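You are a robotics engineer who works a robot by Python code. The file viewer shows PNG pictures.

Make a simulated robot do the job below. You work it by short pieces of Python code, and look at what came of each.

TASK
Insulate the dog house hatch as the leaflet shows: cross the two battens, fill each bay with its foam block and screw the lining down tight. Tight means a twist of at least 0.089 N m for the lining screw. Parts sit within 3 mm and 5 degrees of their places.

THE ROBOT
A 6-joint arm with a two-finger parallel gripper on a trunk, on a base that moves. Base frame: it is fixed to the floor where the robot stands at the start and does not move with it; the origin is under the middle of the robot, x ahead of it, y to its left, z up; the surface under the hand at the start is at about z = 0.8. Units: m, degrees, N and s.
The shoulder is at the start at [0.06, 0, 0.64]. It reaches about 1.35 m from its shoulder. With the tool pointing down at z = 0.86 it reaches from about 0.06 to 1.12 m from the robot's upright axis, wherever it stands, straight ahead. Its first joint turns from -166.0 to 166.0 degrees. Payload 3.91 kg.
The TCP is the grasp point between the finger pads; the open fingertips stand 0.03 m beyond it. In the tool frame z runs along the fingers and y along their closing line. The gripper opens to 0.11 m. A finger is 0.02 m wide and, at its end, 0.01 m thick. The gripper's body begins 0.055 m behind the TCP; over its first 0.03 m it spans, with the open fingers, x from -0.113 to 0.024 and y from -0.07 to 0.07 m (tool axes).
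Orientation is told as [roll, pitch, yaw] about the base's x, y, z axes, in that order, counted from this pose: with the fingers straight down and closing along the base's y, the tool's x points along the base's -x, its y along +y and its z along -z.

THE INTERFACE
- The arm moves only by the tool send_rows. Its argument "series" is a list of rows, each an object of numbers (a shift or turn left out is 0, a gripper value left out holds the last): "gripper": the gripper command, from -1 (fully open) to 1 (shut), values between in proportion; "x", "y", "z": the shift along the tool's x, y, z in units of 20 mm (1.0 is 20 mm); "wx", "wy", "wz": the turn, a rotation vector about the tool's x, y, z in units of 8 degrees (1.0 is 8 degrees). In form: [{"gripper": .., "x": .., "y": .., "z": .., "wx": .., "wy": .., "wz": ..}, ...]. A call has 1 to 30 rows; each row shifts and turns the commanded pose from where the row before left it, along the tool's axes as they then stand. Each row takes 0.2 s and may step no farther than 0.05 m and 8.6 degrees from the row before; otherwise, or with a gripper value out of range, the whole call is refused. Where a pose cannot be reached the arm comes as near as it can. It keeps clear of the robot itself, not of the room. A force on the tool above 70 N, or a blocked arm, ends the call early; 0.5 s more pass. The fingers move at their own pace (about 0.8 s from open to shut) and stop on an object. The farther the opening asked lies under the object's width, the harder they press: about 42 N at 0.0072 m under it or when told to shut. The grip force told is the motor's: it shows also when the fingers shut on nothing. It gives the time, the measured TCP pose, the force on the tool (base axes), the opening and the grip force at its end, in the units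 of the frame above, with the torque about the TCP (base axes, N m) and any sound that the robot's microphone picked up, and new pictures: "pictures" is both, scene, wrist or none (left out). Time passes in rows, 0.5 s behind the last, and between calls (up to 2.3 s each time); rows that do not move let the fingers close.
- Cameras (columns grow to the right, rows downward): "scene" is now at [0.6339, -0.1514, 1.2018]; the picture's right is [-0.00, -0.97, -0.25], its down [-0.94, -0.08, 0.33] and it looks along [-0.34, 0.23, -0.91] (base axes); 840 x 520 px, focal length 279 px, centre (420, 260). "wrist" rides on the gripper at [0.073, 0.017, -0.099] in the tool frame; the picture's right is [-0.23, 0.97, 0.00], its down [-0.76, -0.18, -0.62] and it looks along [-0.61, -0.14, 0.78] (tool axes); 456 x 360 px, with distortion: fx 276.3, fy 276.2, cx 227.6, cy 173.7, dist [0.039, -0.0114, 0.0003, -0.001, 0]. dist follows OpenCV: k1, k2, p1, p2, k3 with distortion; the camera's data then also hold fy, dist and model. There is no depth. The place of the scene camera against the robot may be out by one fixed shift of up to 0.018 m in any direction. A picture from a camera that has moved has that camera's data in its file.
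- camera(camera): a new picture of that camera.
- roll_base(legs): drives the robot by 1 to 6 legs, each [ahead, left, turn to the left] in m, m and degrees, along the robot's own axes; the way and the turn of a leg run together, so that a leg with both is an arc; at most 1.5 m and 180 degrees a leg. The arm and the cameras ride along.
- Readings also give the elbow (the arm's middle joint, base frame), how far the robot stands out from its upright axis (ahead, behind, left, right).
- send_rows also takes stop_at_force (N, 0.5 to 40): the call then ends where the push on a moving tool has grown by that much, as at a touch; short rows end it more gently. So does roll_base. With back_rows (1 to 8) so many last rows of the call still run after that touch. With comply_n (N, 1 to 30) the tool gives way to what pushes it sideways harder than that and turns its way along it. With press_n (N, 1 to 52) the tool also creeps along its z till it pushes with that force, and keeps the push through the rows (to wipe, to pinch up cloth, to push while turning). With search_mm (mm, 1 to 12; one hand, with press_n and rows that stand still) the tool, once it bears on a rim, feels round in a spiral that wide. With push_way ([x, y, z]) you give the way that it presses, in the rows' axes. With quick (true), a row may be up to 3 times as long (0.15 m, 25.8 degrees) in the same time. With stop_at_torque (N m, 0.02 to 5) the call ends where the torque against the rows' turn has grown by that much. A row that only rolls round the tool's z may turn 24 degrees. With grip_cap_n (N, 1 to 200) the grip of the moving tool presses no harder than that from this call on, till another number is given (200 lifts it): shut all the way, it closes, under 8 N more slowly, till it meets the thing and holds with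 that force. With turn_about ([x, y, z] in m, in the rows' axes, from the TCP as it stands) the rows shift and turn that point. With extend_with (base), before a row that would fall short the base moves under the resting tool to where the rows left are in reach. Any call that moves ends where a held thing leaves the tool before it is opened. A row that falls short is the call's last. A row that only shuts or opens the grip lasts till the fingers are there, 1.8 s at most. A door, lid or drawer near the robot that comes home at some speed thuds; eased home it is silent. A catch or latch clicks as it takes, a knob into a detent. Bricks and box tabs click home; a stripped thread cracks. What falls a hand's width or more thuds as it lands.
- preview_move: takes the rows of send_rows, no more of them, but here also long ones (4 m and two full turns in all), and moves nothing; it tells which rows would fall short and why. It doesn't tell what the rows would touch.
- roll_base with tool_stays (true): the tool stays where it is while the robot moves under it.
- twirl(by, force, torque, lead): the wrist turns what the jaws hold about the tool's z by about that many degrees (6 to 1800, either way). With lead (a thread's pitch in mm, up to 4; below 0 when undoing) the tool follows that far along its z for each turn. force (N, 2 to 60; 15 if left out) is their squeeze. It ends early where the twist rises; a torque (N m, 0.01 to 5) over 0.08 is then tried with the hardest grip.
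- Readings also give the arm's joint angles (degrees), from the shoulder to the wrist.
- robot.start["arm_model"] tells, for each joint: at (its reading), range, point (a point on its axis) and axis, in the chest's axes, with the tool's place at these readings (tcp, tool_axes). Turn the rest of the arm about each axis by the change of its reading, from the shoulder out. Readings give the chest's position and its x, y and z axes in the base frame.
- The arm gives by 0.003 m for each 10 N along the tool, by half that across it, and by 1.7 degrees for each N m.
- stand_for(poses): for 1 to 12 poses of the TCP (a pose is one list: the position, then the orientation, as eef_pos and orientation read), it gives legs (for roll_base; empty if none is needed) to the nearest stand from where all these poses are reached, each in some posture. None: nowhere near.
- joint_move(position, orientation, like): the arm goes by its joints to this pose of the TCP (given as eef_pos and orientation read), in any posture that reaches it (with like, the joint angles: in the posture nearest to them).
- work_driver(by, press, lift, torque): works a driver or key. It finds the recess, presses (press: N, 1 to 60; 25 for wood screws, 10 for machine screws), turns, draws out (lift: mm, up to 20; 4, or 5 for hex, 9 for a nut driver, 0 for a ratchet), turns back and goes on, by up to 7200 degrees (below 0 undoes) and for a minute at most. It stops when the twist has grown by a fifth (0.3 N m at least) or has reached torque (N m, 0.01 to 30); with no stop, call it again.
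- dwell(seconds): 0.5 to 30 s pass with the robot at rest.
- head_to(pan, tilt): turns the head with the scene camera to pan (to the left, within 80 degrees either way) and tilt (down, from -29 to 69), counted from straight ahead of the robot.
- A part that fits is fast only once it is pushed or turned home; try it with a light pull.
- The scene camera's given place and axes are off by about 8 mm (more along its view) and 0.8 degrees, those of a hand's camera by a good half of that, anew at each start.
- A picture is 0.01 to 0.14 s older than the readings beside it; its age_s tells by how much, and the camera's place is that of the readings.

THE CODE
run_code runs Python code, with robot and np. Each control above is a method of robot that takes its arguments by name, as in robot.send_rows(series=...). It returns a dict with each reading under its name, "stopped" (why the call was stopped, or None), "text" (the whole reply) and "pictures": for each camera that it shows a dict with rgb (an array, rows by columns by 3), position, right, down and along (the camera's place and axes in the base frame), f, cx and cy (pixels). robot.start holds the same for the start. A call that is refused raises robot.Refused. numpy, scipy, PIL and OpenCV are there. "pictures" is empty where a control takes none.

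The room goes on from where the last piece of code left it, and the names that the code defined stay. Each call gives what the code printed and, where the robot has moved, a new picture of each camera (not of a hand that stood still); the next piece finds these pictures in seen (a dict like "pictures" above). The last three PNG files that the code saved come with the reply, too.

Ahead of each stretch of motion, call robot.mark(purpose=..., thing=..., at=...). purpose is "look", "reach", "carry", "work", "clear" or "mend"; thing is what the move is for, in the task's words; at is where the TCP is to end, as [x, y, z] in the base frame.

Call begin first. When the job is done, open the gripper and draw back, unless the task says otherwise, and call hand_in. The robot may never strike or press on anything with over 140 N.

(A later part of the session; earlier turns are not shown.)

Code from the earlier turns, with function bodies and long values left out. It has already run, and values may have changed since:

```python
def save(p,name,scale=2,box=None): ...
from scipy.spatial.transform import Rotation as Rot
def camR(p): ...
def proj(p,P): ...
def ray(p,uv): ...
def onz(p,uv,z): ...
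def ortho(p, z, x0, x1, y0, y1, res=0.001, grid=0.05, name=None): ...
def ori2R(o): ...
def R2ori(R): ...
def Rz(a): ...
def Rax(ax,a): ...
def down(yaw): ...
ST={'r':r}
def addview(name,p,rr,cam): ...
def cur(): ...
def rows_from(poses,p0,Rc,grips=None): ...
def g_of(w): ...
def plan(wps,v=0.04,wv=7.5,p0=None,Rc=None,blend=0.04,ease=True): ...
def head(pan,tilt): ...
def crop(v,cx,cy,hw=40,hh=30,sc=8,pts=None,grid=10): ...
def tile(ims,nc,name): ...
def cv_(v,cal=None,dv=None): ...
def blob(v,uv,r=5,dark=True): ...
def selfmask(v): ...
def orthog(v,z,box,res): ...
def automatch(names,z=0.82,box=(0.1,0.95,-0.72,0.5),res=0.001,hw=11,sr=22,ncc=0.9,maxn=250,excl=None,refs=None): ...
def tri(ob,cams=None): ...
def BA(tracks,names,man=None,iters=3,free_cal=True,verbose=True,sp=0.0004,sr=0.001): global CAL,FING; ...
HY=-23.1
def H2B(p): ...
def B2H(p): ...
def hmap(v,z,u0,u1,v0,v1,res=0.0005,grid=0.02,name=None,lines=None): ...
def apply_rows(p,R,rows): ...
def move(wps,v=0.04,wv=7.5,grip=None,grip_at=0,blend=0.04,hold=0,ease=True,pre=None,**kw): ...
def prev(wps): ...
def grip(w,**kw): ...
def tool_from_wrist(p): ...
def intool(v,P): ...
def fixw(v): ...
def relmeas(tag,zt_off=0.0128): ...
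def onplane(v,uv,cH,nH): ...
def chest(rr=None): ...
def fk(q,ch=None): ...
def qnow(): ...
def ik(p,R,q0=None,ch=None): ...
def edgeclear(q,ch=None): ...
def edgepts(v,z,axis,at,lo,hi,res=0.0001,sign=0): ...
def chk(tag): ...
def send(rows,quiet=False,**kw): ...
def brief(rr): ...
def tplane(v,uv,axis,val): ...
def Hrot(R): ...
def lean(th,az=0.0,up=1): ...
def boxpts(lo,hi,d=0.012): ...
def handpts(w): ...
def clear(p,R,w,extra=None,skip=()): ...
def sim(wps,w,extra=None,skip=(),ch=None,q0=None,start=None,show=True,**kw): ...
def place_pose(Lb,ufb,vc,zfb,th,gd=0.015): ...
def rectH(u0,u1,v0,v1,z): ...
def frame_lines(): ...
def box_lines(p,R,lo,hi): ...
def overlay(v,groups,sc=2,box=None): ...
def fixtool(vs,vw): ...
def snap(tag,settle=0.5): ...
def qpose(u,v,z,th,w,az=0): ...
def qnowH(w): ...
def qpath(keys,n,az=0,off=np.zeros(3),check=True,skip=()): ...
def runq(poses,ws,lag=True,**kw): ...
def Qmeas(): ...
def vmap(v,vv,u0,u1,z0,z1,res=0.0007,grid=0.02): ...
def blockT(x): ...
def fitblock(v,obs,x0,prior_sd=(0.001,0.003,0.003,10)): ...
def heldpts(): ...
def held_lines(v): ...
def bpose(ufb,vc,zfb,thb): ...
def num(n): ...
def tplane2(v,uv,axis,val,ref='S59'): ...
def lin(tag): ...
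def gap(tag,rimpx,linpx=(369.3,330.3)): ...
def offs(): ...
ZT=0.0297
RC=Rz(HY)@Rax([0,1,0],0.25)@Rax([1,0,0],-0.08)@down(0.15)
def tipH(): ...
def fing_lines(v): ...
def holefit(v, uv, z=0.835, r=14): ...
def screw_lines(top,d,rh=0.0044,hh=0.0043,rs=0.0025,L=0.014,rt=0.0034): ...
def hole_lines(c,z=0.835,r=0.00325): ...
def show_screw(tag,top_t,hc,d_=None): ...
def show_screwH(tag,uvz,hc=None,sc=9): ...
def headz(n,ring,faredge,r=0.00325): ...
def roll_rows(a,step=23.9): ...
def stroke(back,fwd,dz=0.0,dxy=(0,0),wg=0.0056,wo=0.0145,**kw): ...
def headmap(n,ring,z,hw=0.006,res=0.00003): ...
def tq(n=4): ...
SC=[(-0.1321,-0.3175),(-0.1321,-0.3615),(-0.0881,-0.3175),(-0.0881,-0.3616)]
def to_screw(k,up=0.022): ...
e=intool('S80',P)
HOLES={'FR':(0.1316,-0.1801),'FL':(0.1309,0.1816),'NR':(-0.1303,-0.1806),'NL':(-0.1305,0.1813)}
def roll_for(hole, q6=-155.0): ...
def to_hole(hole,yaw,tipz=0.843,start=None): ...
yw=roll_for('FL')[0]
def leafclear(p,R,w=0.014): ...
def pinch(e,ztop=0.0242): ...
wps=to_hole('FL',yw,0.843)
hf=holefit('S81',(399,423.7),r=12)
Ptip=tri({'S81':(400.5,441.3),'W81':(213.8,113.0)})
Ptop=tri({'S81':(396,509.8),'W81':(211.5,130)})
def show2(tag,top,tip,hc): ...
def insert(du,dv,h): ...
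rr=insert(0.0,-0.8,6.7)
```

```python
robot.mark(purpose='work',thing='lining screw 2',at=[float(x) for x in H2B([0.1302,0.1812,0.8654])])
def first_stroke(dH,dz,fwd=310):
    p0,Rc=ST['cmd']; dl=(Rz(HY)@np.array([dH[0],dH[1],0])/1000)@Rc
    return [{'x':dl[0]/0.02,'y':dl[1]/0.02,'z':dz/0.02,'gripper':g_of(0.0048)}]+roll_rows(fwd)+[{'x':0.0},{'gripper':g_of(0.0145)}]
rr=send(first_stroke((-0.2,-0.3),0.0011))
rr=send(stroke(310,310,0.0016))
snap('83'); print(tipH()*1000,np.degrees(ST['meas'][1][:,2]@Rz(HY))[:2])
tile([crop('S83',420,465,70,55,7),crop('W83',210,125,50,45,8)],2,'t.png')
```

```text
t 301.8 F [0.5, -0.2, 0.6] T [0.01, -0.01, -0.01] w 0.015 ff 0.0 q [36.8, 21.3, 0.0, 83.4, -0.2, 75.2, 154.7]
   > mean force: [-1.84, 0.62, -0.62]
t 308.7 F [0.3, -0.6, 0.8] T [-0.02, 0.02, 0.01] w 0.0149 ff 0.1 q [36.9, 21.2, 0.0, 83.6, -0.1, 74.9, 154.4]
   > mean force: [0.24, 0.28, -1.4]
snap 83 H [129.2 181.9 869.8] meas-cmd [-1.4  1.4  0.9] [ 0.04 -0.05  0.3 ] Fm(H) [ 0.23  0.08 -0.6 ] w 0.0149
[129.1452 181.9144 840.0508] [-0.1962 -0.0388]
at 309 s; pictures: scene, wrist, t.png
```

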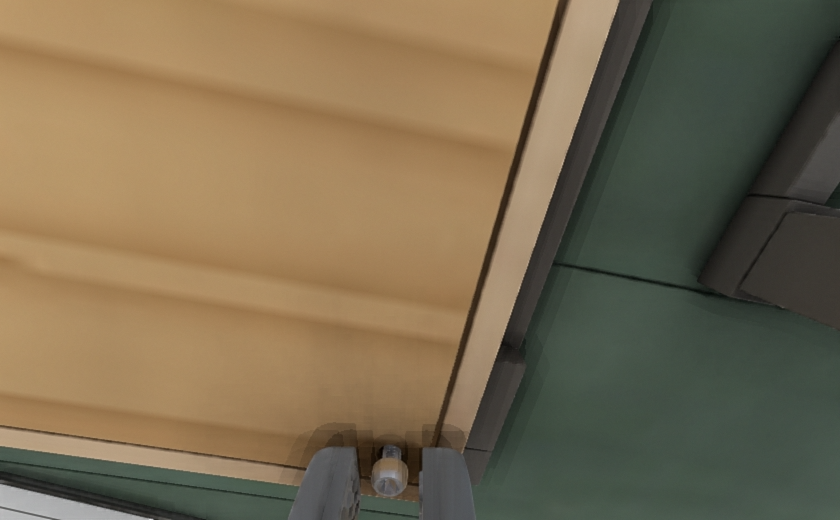

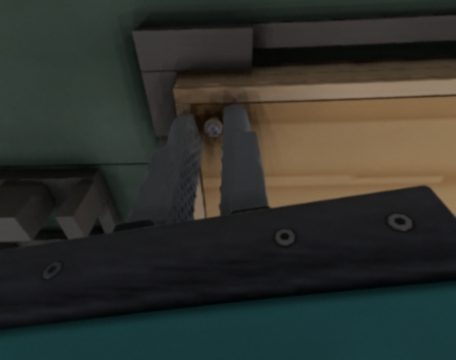

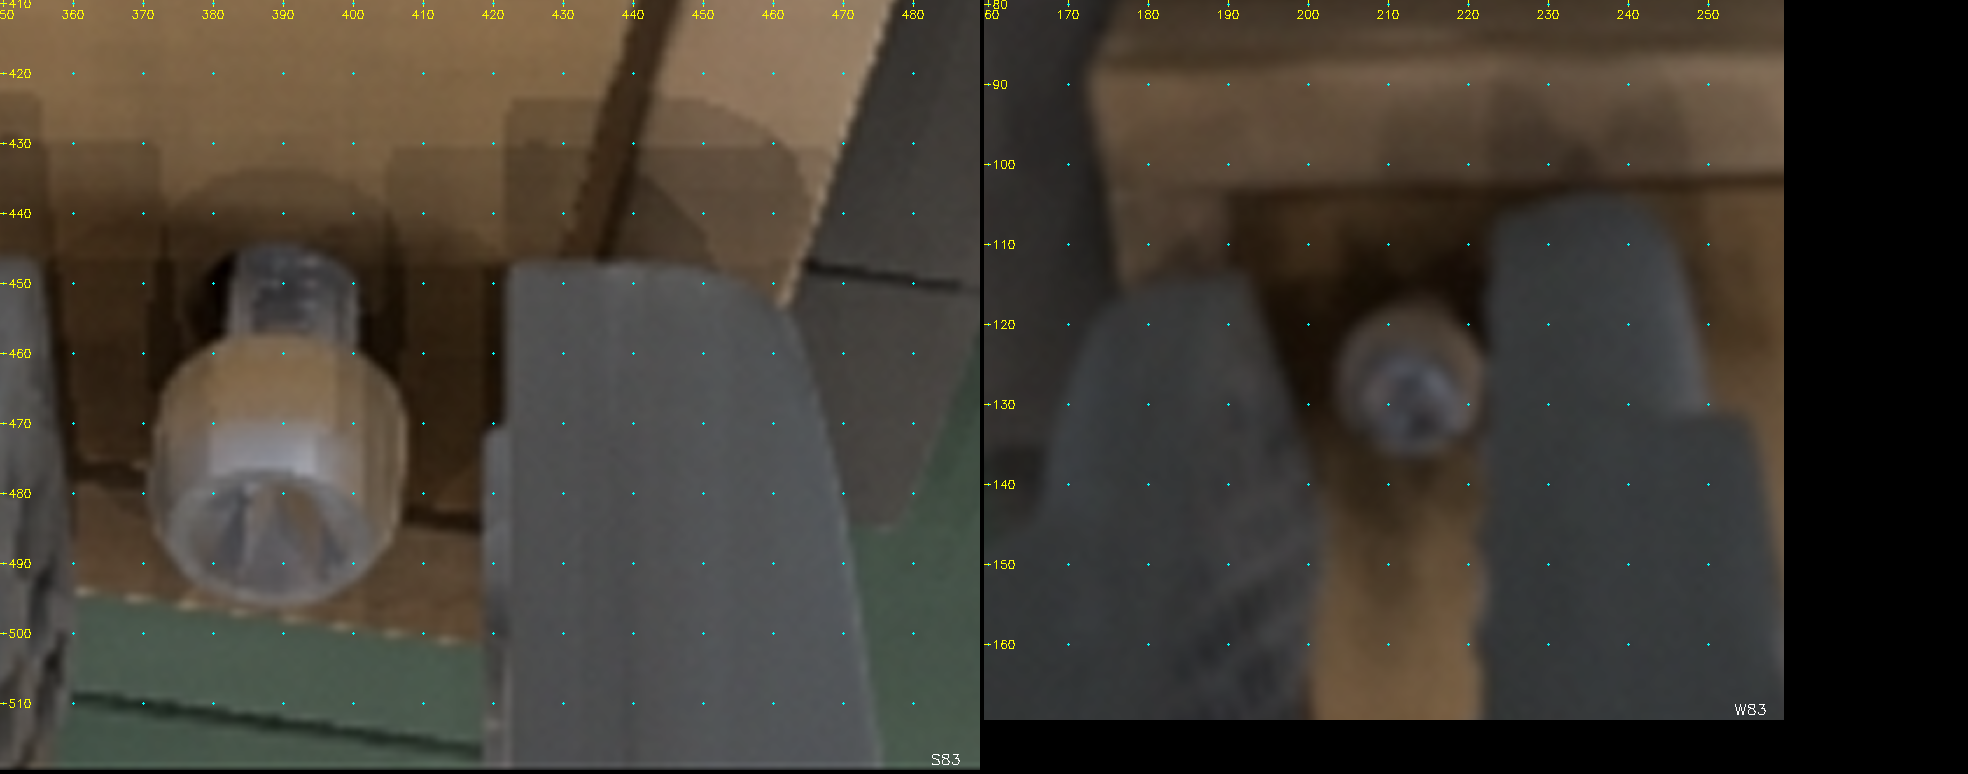

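```python
P=tri({'S83':(388.8,486.3),'W83':(213.2,129.7)}); e=intool('S83',P); print(B2H(P)*1000,e*1000, headz('S83',(388.8,486.3),(389,444.2)))
top=B2H(P)[2]
dz1=max(0.0,e[2]-0.0255+0.0007); print(dz1)
rr=send(stroke(310,310,dz1))
rr=send(stroke(310,310,0.0013))
snap('84'); print(tipH()*1000,np.degrees(ST['meas'][1][:,2]@Rz(HY))[:2])
tile([crop('S84',400,465,70,55,7),crop('W84',210,125,50,45,8)],2,'t.png')
```

```text
[128.9357 181.7822 843.3356] [-0.2426  0.0891 26.416 ] (array([129.05, 182.26, 843.3 ]), array([-0.04, -0.35, 26.45]))
0.0016159804740681254
t 316.3 F [-0.1, -0.6, 0.4] T [0.02, 0.02, 0.01] w 0.0149 ff 0.0 q [36.8, 21.2, 0.0, 83.8, -0.2, 74.7, 154.4]
   > mean force: [-0.23, -0.18, -1.71]
t 323.1 F [0.3, -0.5, -0.1] T [0.04, 0.02, -0.01] w 0.0148 ff 0.2 q [36.9, 21.4, 0.0, 83.7, -0.2, 74.9, 154.5]
   > mean force: [-0.43, -0.24, -1.87]
snap 84 H [129.2 181.3 867. ] meas-cmd [-1.5  0.8  1.1] [-0.02  0.24  0.3 ] Fm(H) [ 0.07 -0.13 -0.15] w 0.0148
[128.93   181.2675 837.281 ] [-0.4905 -0.0971]
at 324 s; pictures: scene, wrist, t.png
```

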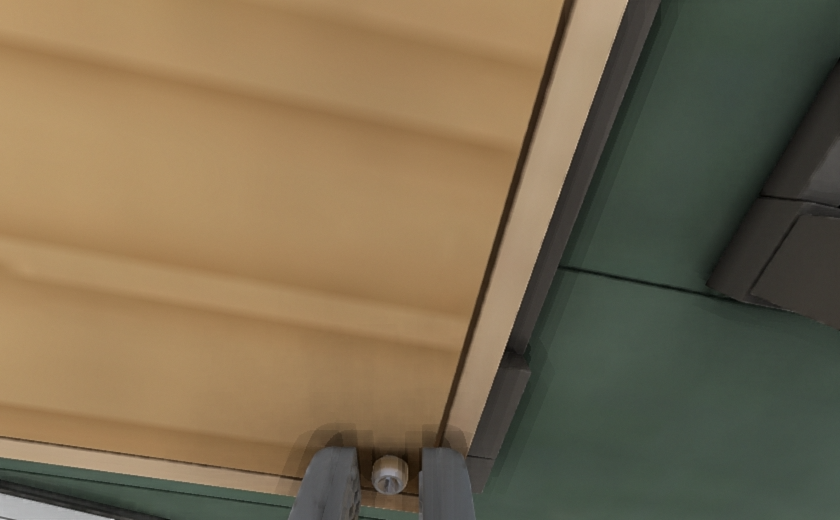

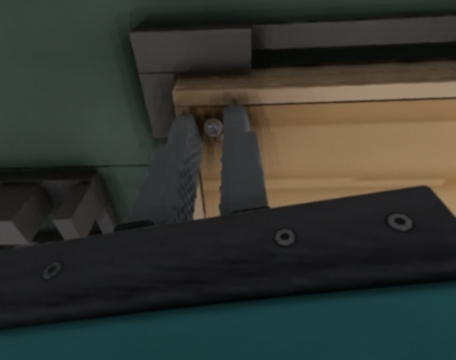

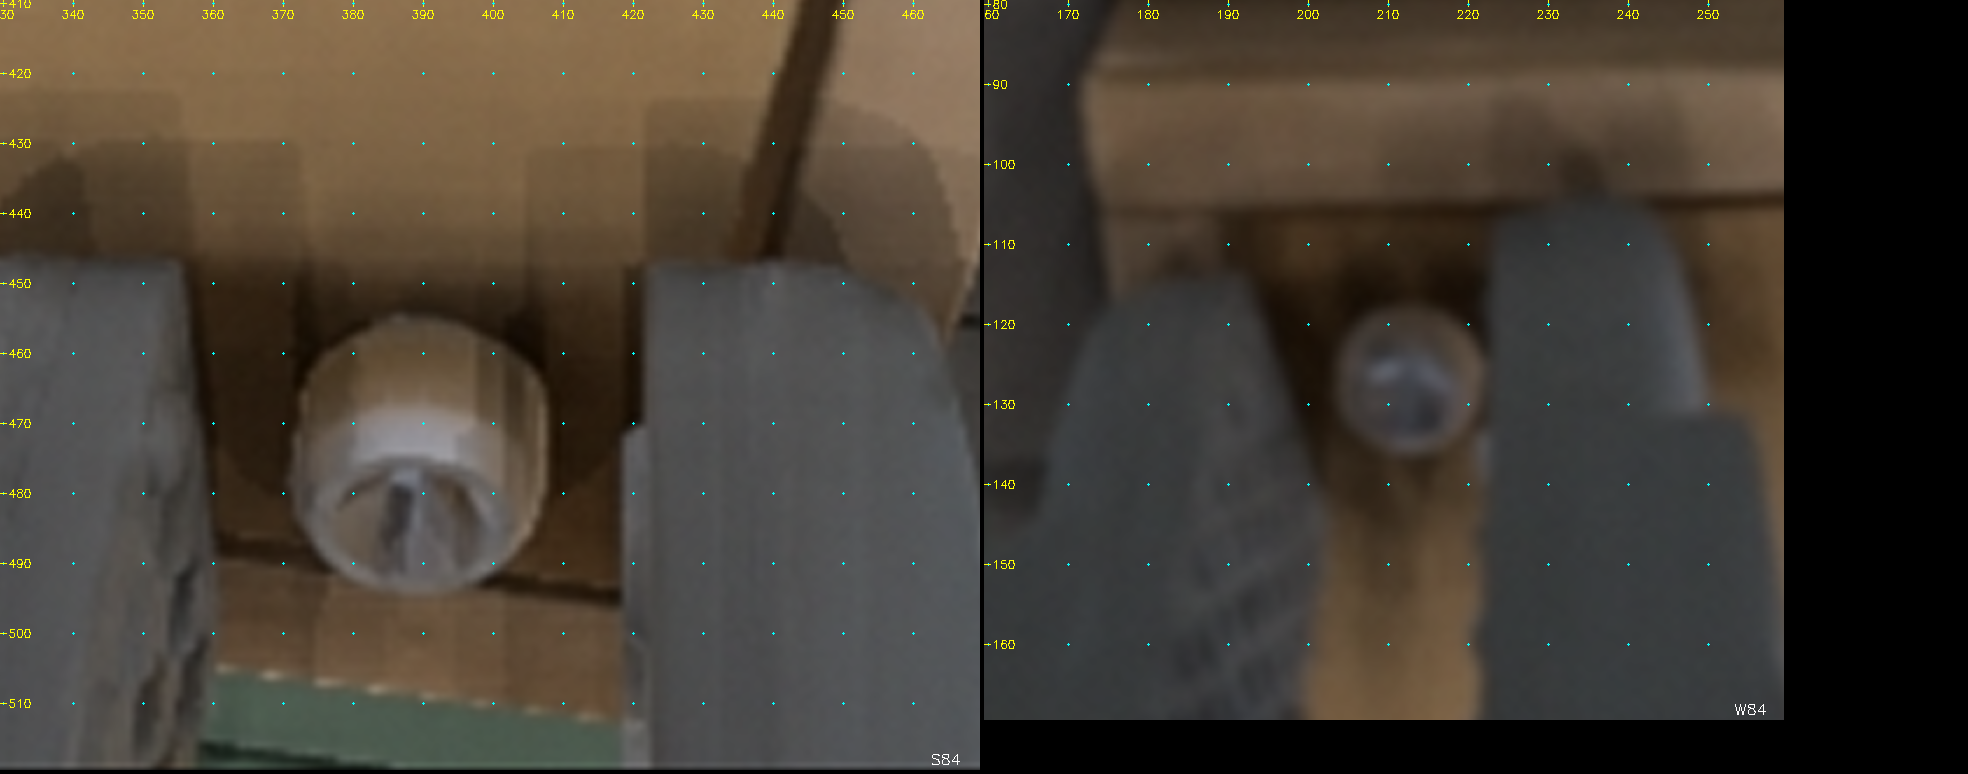

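```python
P=tri({'S84':(388.8,484.3),'W84':(213.0,129.0)}); e=intool('S84',P); print(B2H(P)*1000,e*1000)
def last_back(P,back=310,overlap=0.0036):
    # roll back open, level the hand, centre it on the head and set the pinch depth
    p0,Rc=ST['cmd']; tp,tR=ST['meas']; rows=roll_rows(-back); pb,Rb=apply_rows(p0,Rc,rows)
    zt=tR[:,2]; dR=Rot.from_rotvec(0.8*np.cross(zt,[0,0,-1.])).as_matrix()
    tip=tp+zt*ZT; d=P+np.array([0,0,-overlap])-tip; d[:2]*=0.6
    tipc=pb+Rb[:,2]*ZT+d; Rn=dR@Rb
    return rows+rows_from([(tipc-Rn[:,2]*ZT,Rn)],pb,Rb,[None])
rem=(B2H(P)[2]-0.8392)/0.0016*360; print('remaining deg',rem)
fast=max(0,min(215,rem-70))
rr=send(last_back(P)+[{'gripper':1.0},{'z':0.5*fast/360*0.0016/0.02}]+roll_rows(fast)+[{'z':0.5*fast/360*0.0016/0.02}])
n=int((310-fast)/6)
rr=send([{'wz':6/8,'z':0.6*6/360*0.0016/0.02}]*n,stop_at_torque=0.12)
snap('85'); print(tipH()*1000,np.degrees(ST['meas'][1][:,2]@Rz(HY))[:2], ST['r']['wrist_torque'])
tile([crop('S85',410,465,70,55,7),crop('W85',210,125,50,45,8)],2,'t.png')
```

```text
[128.9561 181.166  840.2184] [-0.0197  0.1046 26.7627]
remaining deg 229.13949525902032
t 329.2 F [-2.7, -1.3, -0.4] T [0.01, 0.08, 0.02] w 0.0077 ff 42.2 q [37.0, 21.2, 0.0, 84.2, 0.2, 74.1, 3.5]
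t 332.0 F [0.6, 0.0, 2.0] T [-0.07, -0.09, -0.05] w 0.0077 ff 42.0 q [36.9, 21.2, 0.0, 84.1, 0.1, 74.2, 63.9]
   > stopped in row 11: the torque grew by the amount asked; the commanded pose is now the measured one
snap 85 H [129.5 181.8 864.9] meas-cmd [ 0.1 -0.3 -0.7] [-0.02  0.1   0.1 ] Fm(H) [ 0.31 -1.19  1.8 ] w 0.0077
[129.4815 181.7423 835.2339] [ 0.0199 -0.098 ] [-0.06, 0.0, 0.01]
at 332 s; pictures: scene, wrist, t.png
```

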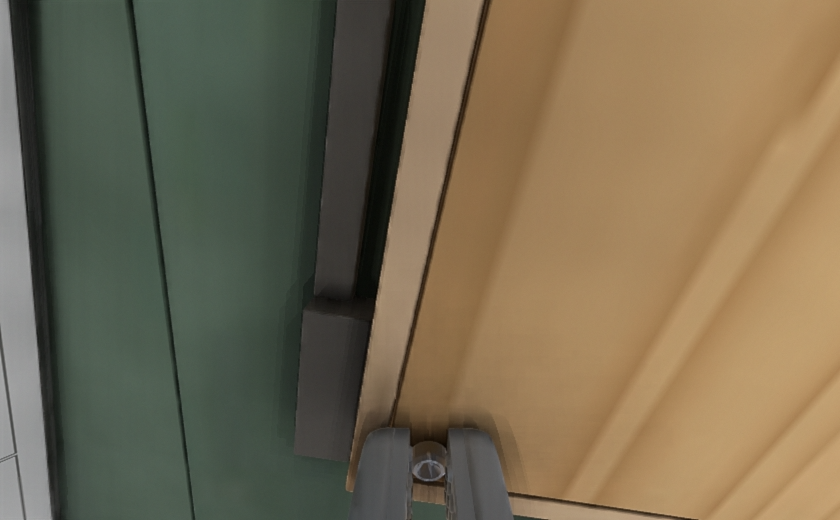

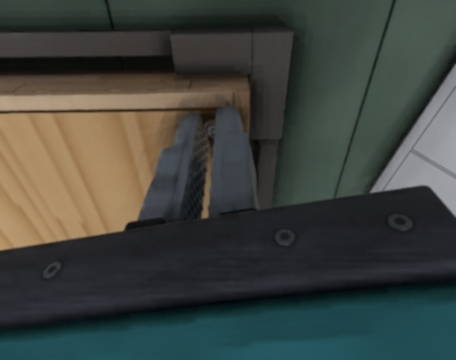

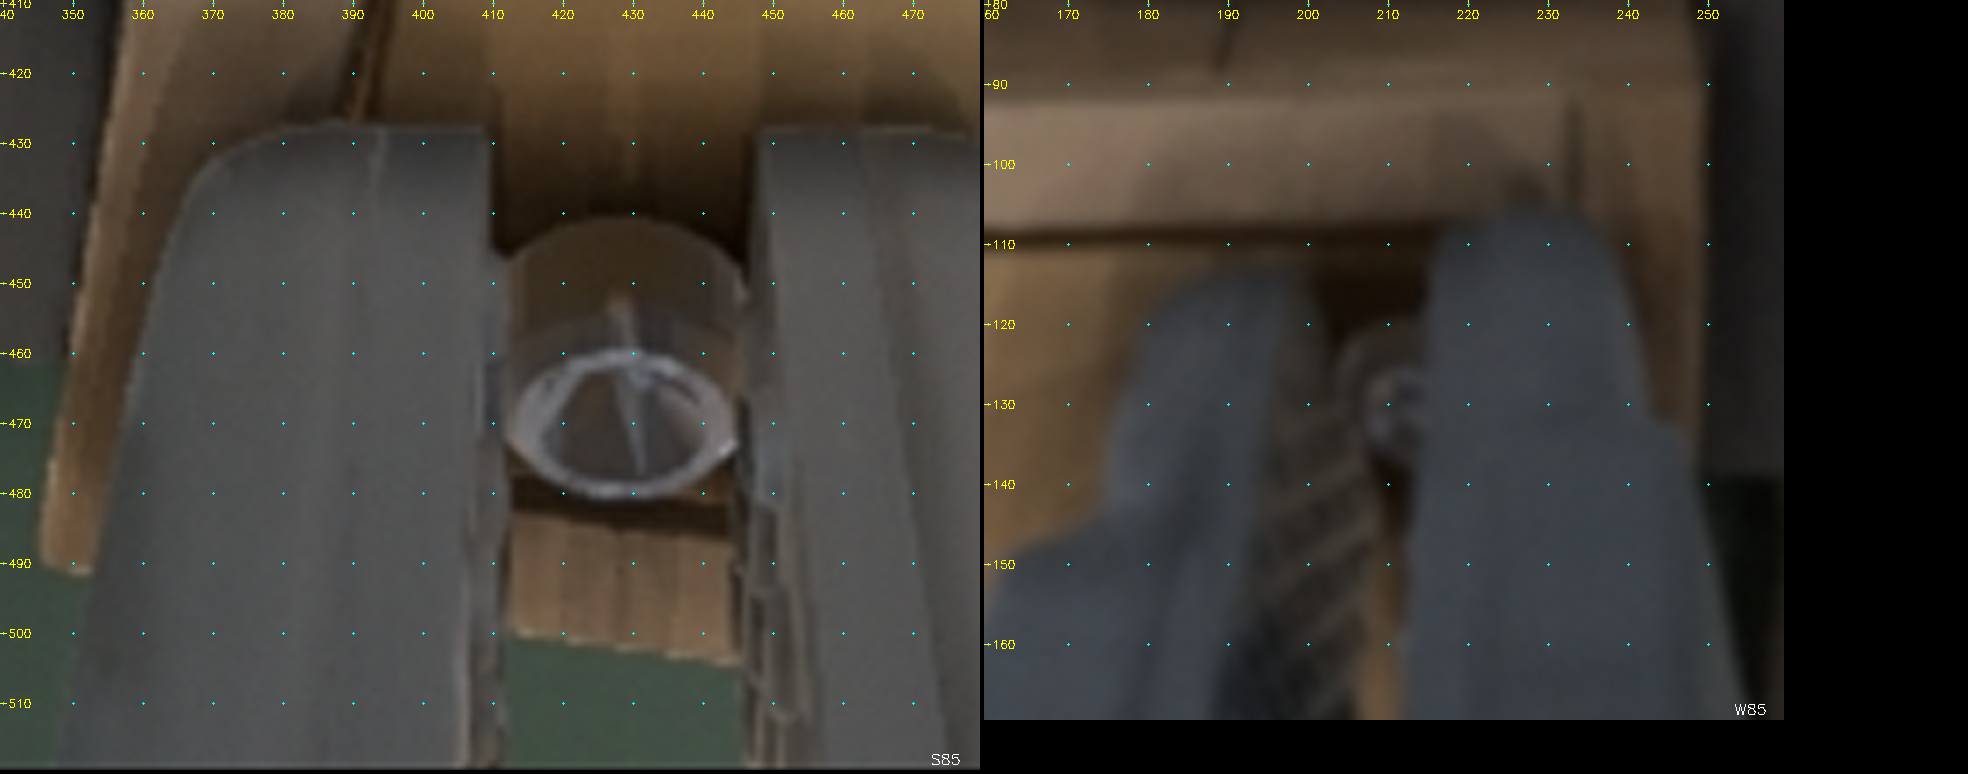

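```python
def retighten(dz,thr=0.12,n=16):
    rr=send([{'gripper':g_of(0.0115)},{'z':dz/0.02},{'x':0.0},{'x':0.0}])
    print('free force',rr['mean force'])
    rr=send([{'gripper':1.0},{'x':0.0}]+[{'wz':4/8}]*n,stop_at_torque=thr); return rr
rr=send([{'gripper':g_of(0.0115)},{'z':-0.0005/0.02},{'x':0.0},{'x':0.0}])
snap('86',settle=0); print(tipH()*1000)
tile([crop('S86',425,465,60,55,8),crop('W86',210,125,50,45,8)],2,'t.png')
```

```text
t 333.4 F [0.3, 0.2, 2.0] T [-0.04, -0.04, -0.02] w 0.0115 ff 0.7 q [36.9, 21.3, 0.0, 84.1, 0.1, 74.3, 63.8]
   > mean force: [0.56, 0.33, 1.19]
snap 86 H [129.1 182.3 864.9] meas-cmd [-0.2  0.3 -1.2] [0.06 0.22 0.3 ] Fm(H) [0.39 0.52 1.19] w 0.0115
[129.0646 182.3258 835.1735]
at 333 s; pictures: scene, wrist, t.png
```

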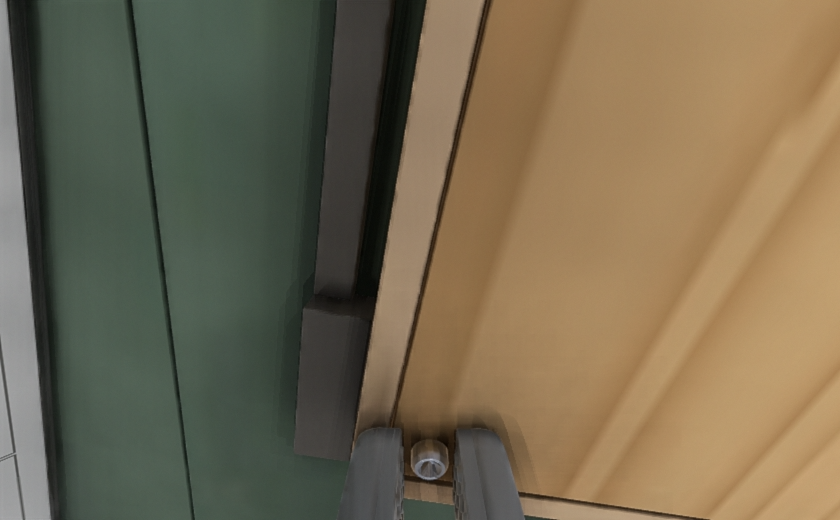

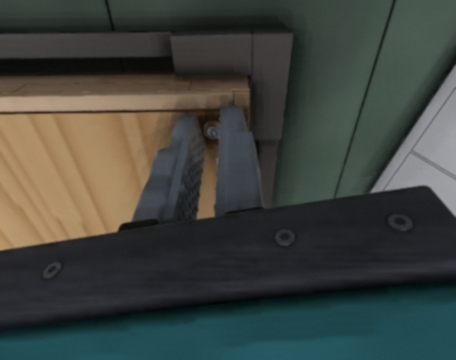

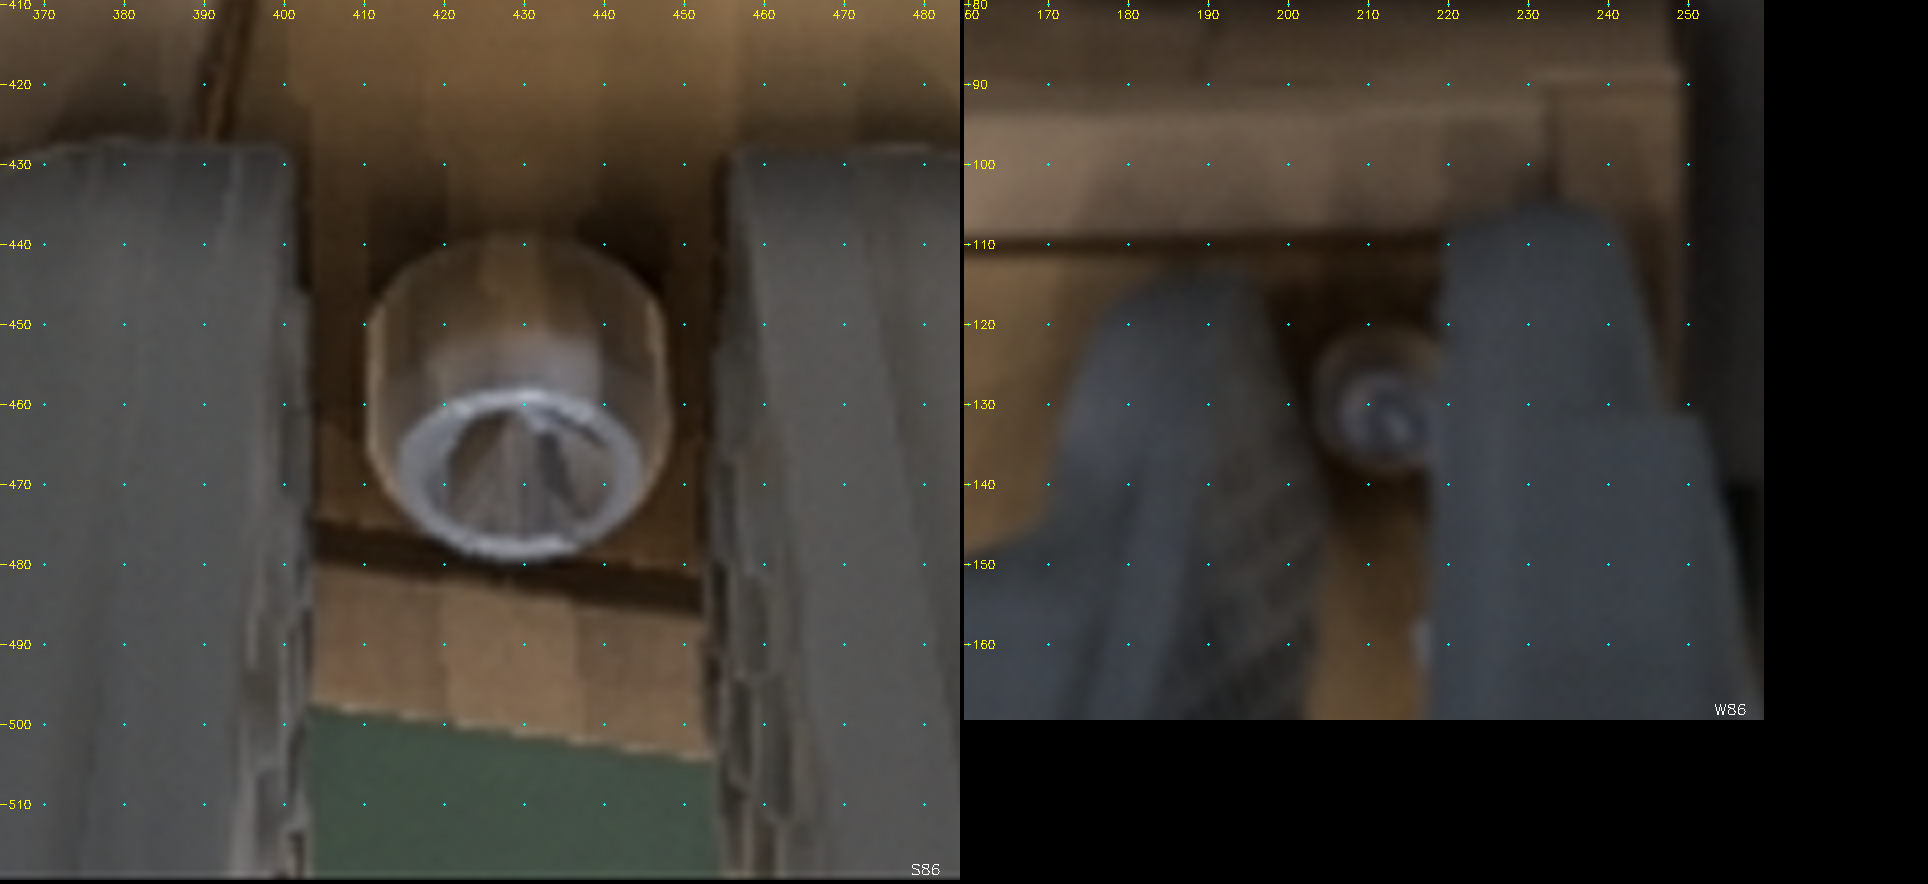

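```python
rr=send([{'z':-0.0008/0.02},{'x':0.0},{'x':0.0}])
snap('87',settle=0); print(tipH()*1000)
tile([crop('S86',425,465,60,55,7),crop('S87',425,465,60,55,7)],2,'t.png')
```

```text
t 334.1 F [0.1, -0.8, -0.4] T [-0.02, 0.01, 0.01] w 0.0115 ff 0.1 q [36.9, 21.3, 0.0, 84.0, 0.1, 74.4, 63.8]
   > mean force: [-0.28, 0.36, 0.07]
snap 87 H [129.5 181.5 865.2] meas-cmd [ 0.1 -0.5 -1.7] [0.06 0.22 0.2 ] Fm(H) [-0.4   0.22  0.07] w 0.0115
[129.4269 181.5215 835.4666]
at 334 s; pictures: scene, wrist, t.png
```

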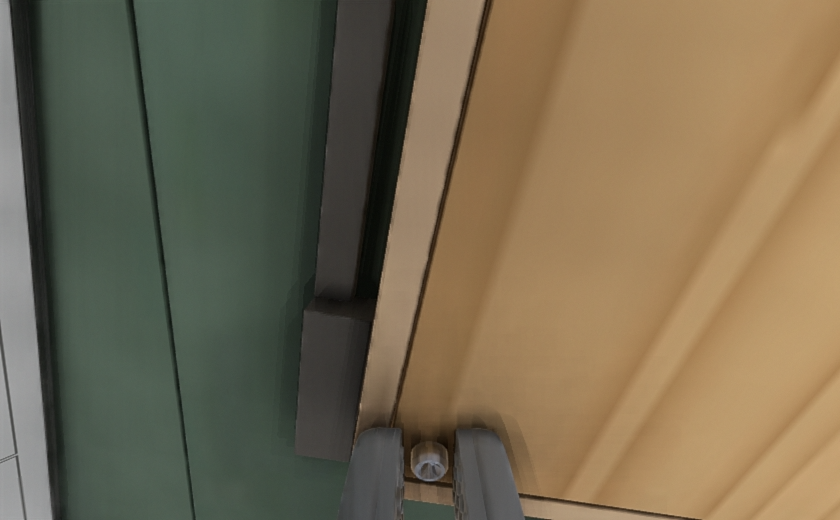

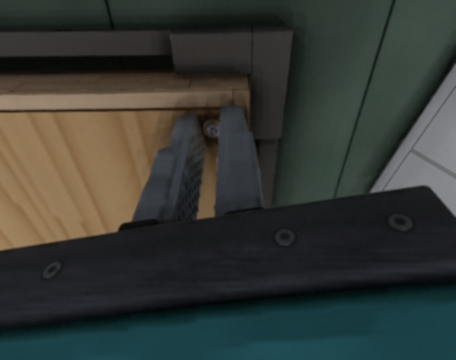

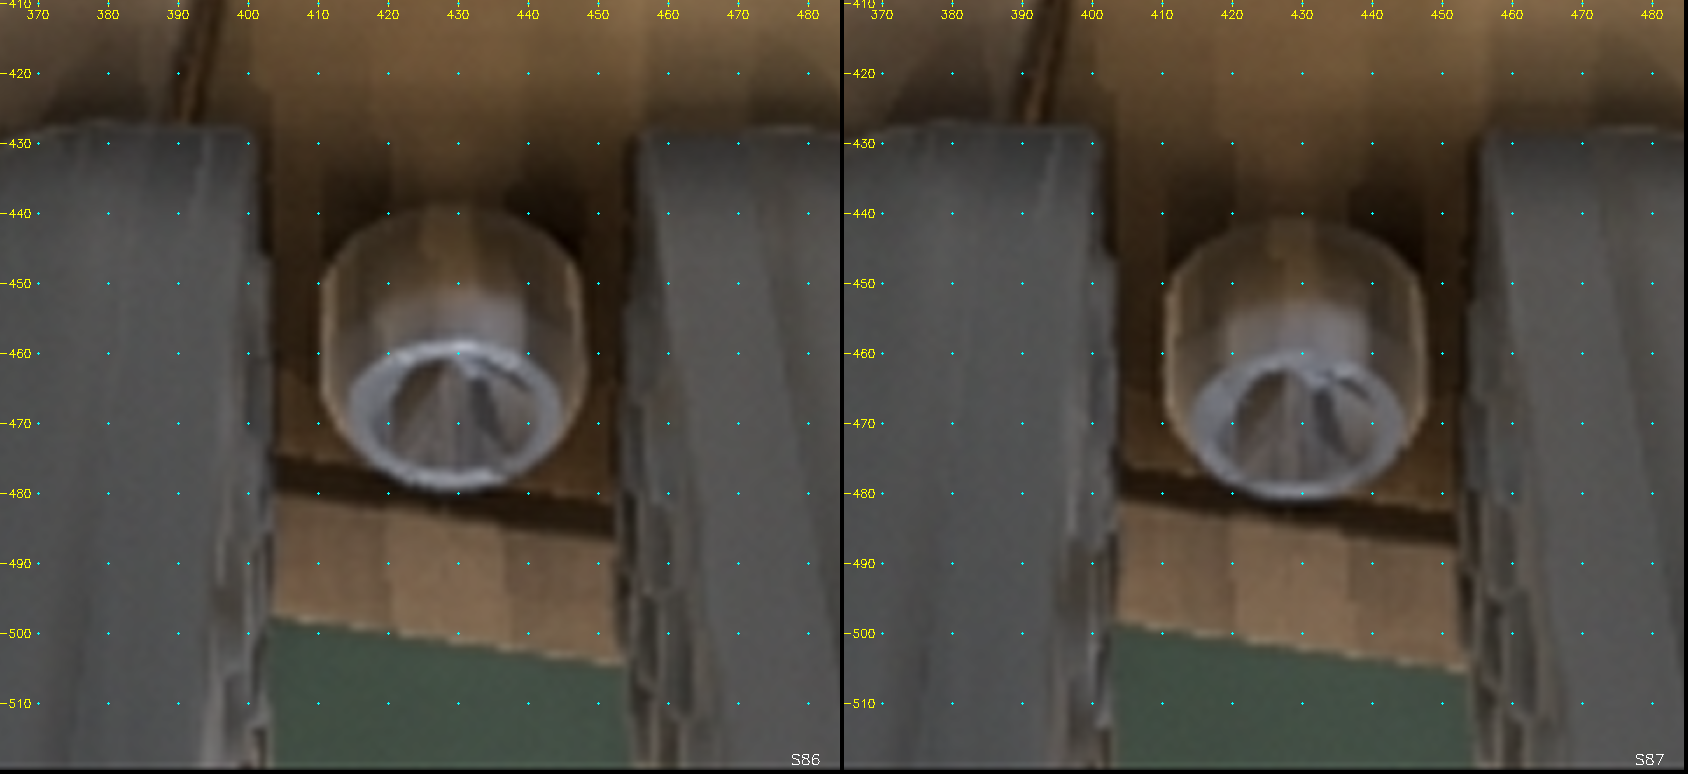

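```python
rr=send([{'z':-0.0002/0.02,'gripper':1.0},{'x':0.0},{'x':0.0}])
rr=send([{'wz':3/8}]*30,stop_at_torque=0.12)
snap('88',settle=0); print(tipH()*1000)
tile([crop('S88',410,465,60,55,7),crop('W88',210,125,50,45,8)],2,'t.png')
```

```text
t 335.1 F [-1.1, 2.5, 0.0] T [-0.02, 0.04, 0.03] w 0.0072 ff 41.8 q [37.0, 21.4, 0.0, 83.9, 0.2, 74.6, 63.7]
   > mean force: [-0.53, 2.28, -0.27]
t 337.2 F [-2.0, -2.4, -0.1] T [-0.09, 0.06, -0.06] w 0.0072 ff 42.1 q [36.8, 21.3, 0.0, 83.9, -0.3, 74.5, 74.6]
   > stopped in row 5: the torque grew by the amount asked; the commanded pose is now the measured one
snap 88 H [129.6 181.8 865.8] meas-cmd [ 0.7 -0.6  0.2] [0. 0. 0.] Fm(H) [-0.9  -2.99 -0.1 ] w 0.0072
[129.5352 181.6559 836.1301]
at 337 s; pictures: scene, wrist, t.png
```

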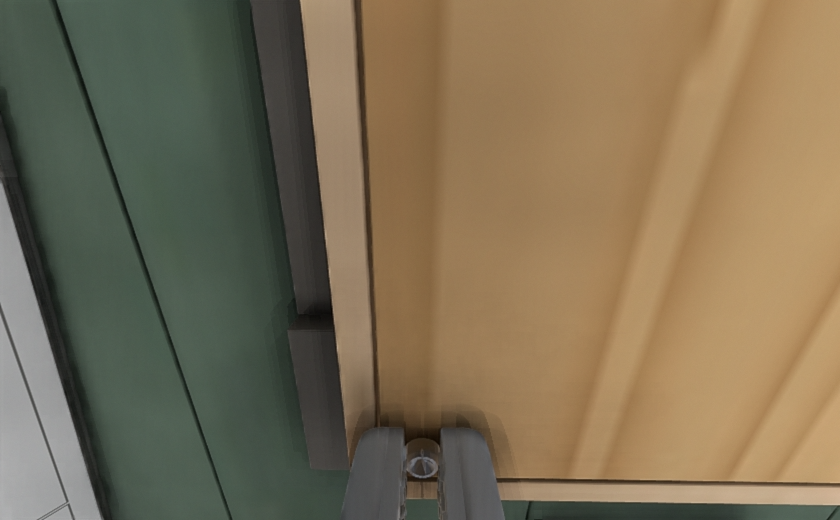

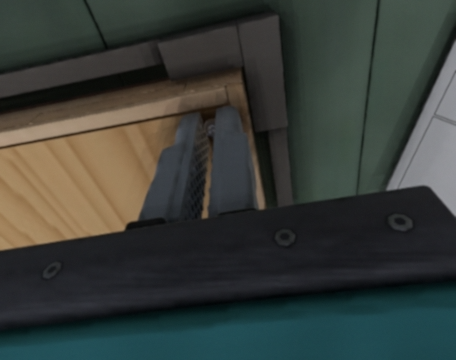

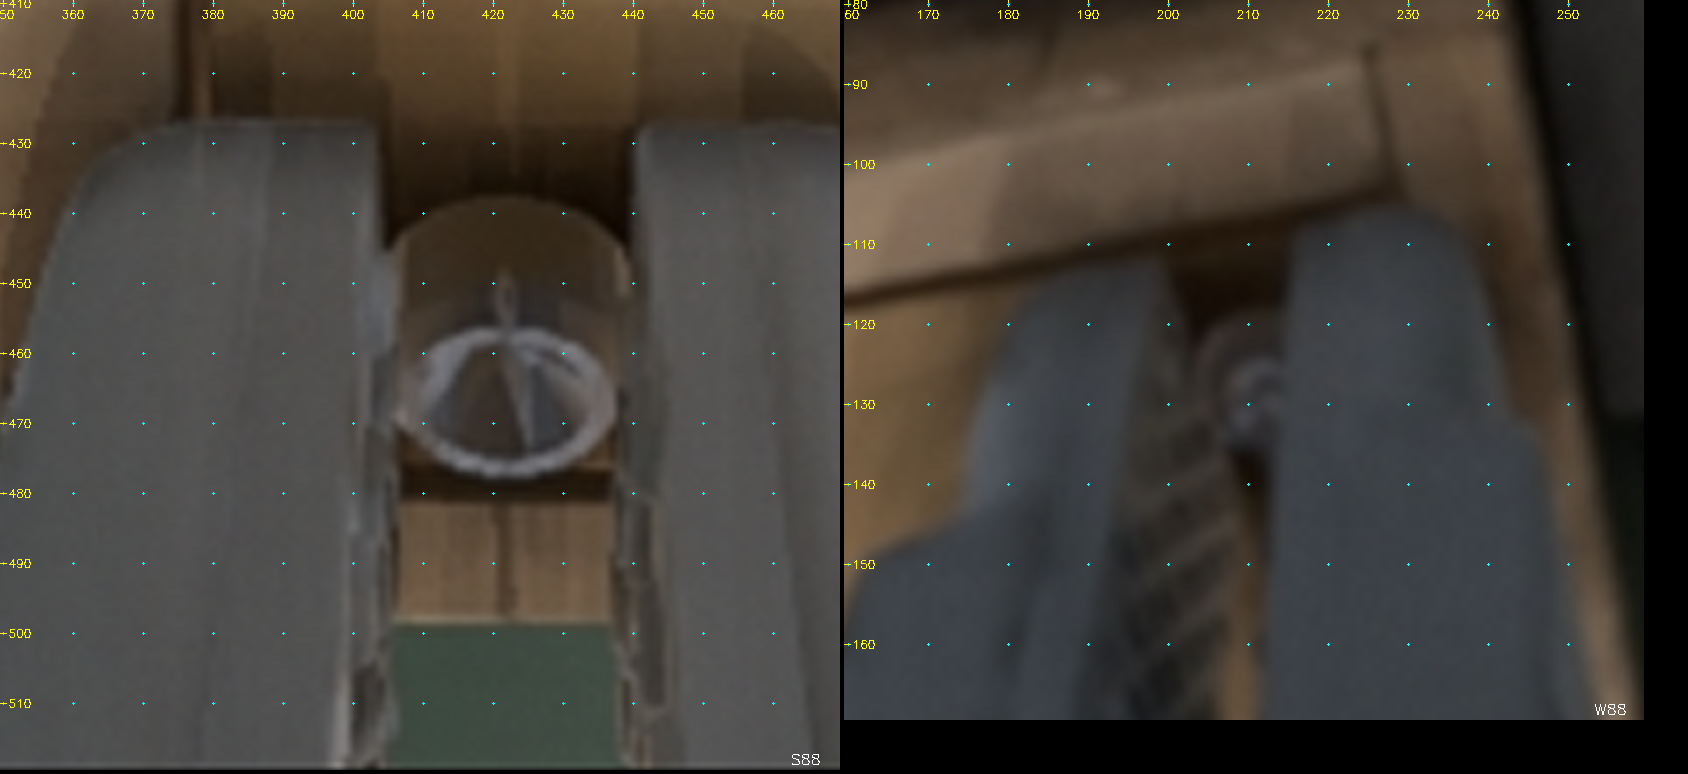

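```python
rr=send([{'wz':3/8}]*5)
SCk=1
p0,Rc=ST['cmd']; h0=B2H(p0); s=SC[3]
wps=[(H2B([h0[0],h0[1],h0[2]+0.024]),Rc),(H2B([s[0]-0.0006+0.01,s[1]+0.0005+0.03,0.892]),RC),(H2B([s[0]-0.0006,s[1]+0.0005,0.886]),RC),(H2B([s[0]-0.0006,s[1]+0.0005,0.8622]),RC)]
wps=[wps[0],(H2B([s[0]-0.0008,s[1]-0.0003,0.890]),RC),(H2B([s[0]-0.0008,s[1]-0.0003,0.8626]),RC)]
q=sim(wps,0.018,v=0.045,wv=8.0,blend=0.012)
poses,par=plan(wps,0.045,8.0,p0,Rc,0.012,True); print(min(leafclear(p,R)[0] for p,R in poses))
```

```text
t 338.6 F [-0.7, 1.0, 1.5] T [-0.01, 0.02, 0.17] w 0.0072 ff 41.7 q [36.8, 21.4, 0.0, 83.8, -0.3, 74.7, 89.4]
rows 16 max joint step 10.9 q end [ 75.  35.  62.  -0.  82. -53.] min|q5| 76.0 edge 0.268 [((8.5, 3.0), ('finger', 'screws')), ((20.7, 0.99), ('finger', 'rimF')), ((20.8, 0.99), ('finger', 'rimL')), ((21.8, 0.99), ('finger', 'lid')), ((23.9, 1.67), ('finger', 'rimR'))]
0.11765784071737602
at 339 s; pictures: scene, wrist
```

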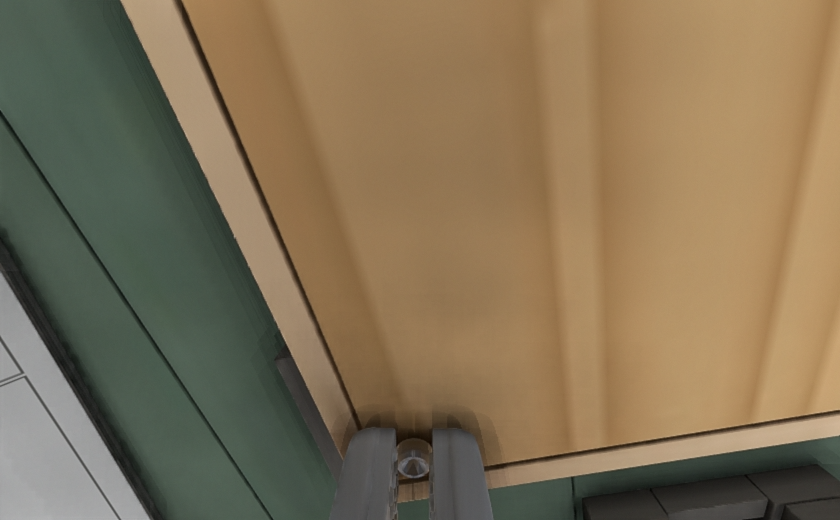

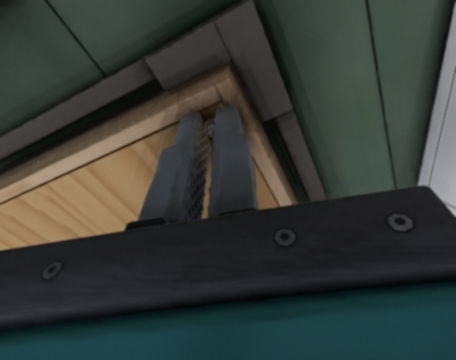

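```python
robot.mark(purpose='reach',thing='lining screw 3',at=[float(x) for x in wps[-1][0]])
rr=move(wps,v=0.045,wv=8.0,blend=0.012,pre=[{'gripper':g_of(0.018)}])
snap('89'); print(tipH()*1000)
tile([crop('S89',456,465,60,55,8),crop('W89',210,125,50,45,8)],2,'t.png')
```

```text
t 342.8 F [0.4, 0.3, 0.2] T [0.03, -0.05, 0.0] w 0.0184 ff 0.1 q [75.5, 35.3, 0.0, 62.0, -0.1, 82.4, -53.4]
   rows 17 H [ -88.2 -363.   860.6] err mm(H) [ 0.7 -1.1 -2. ] deg(H) [ 0.08 -0.05  0.15] F(H) [0.3 0.4 0.2]
snap 89 H [ -87.3 -363.5  861.4] meas-cmd [ 1.6 -1.6 -1.2] [ 0.08 -0.05  0.15] Fm(H) [ 0.1  -0.03 -0.32] w 0.0184
[ -87.4172 -363.4965  831.7297]
at 343 s; pictures: scene, wrist, t.png
```

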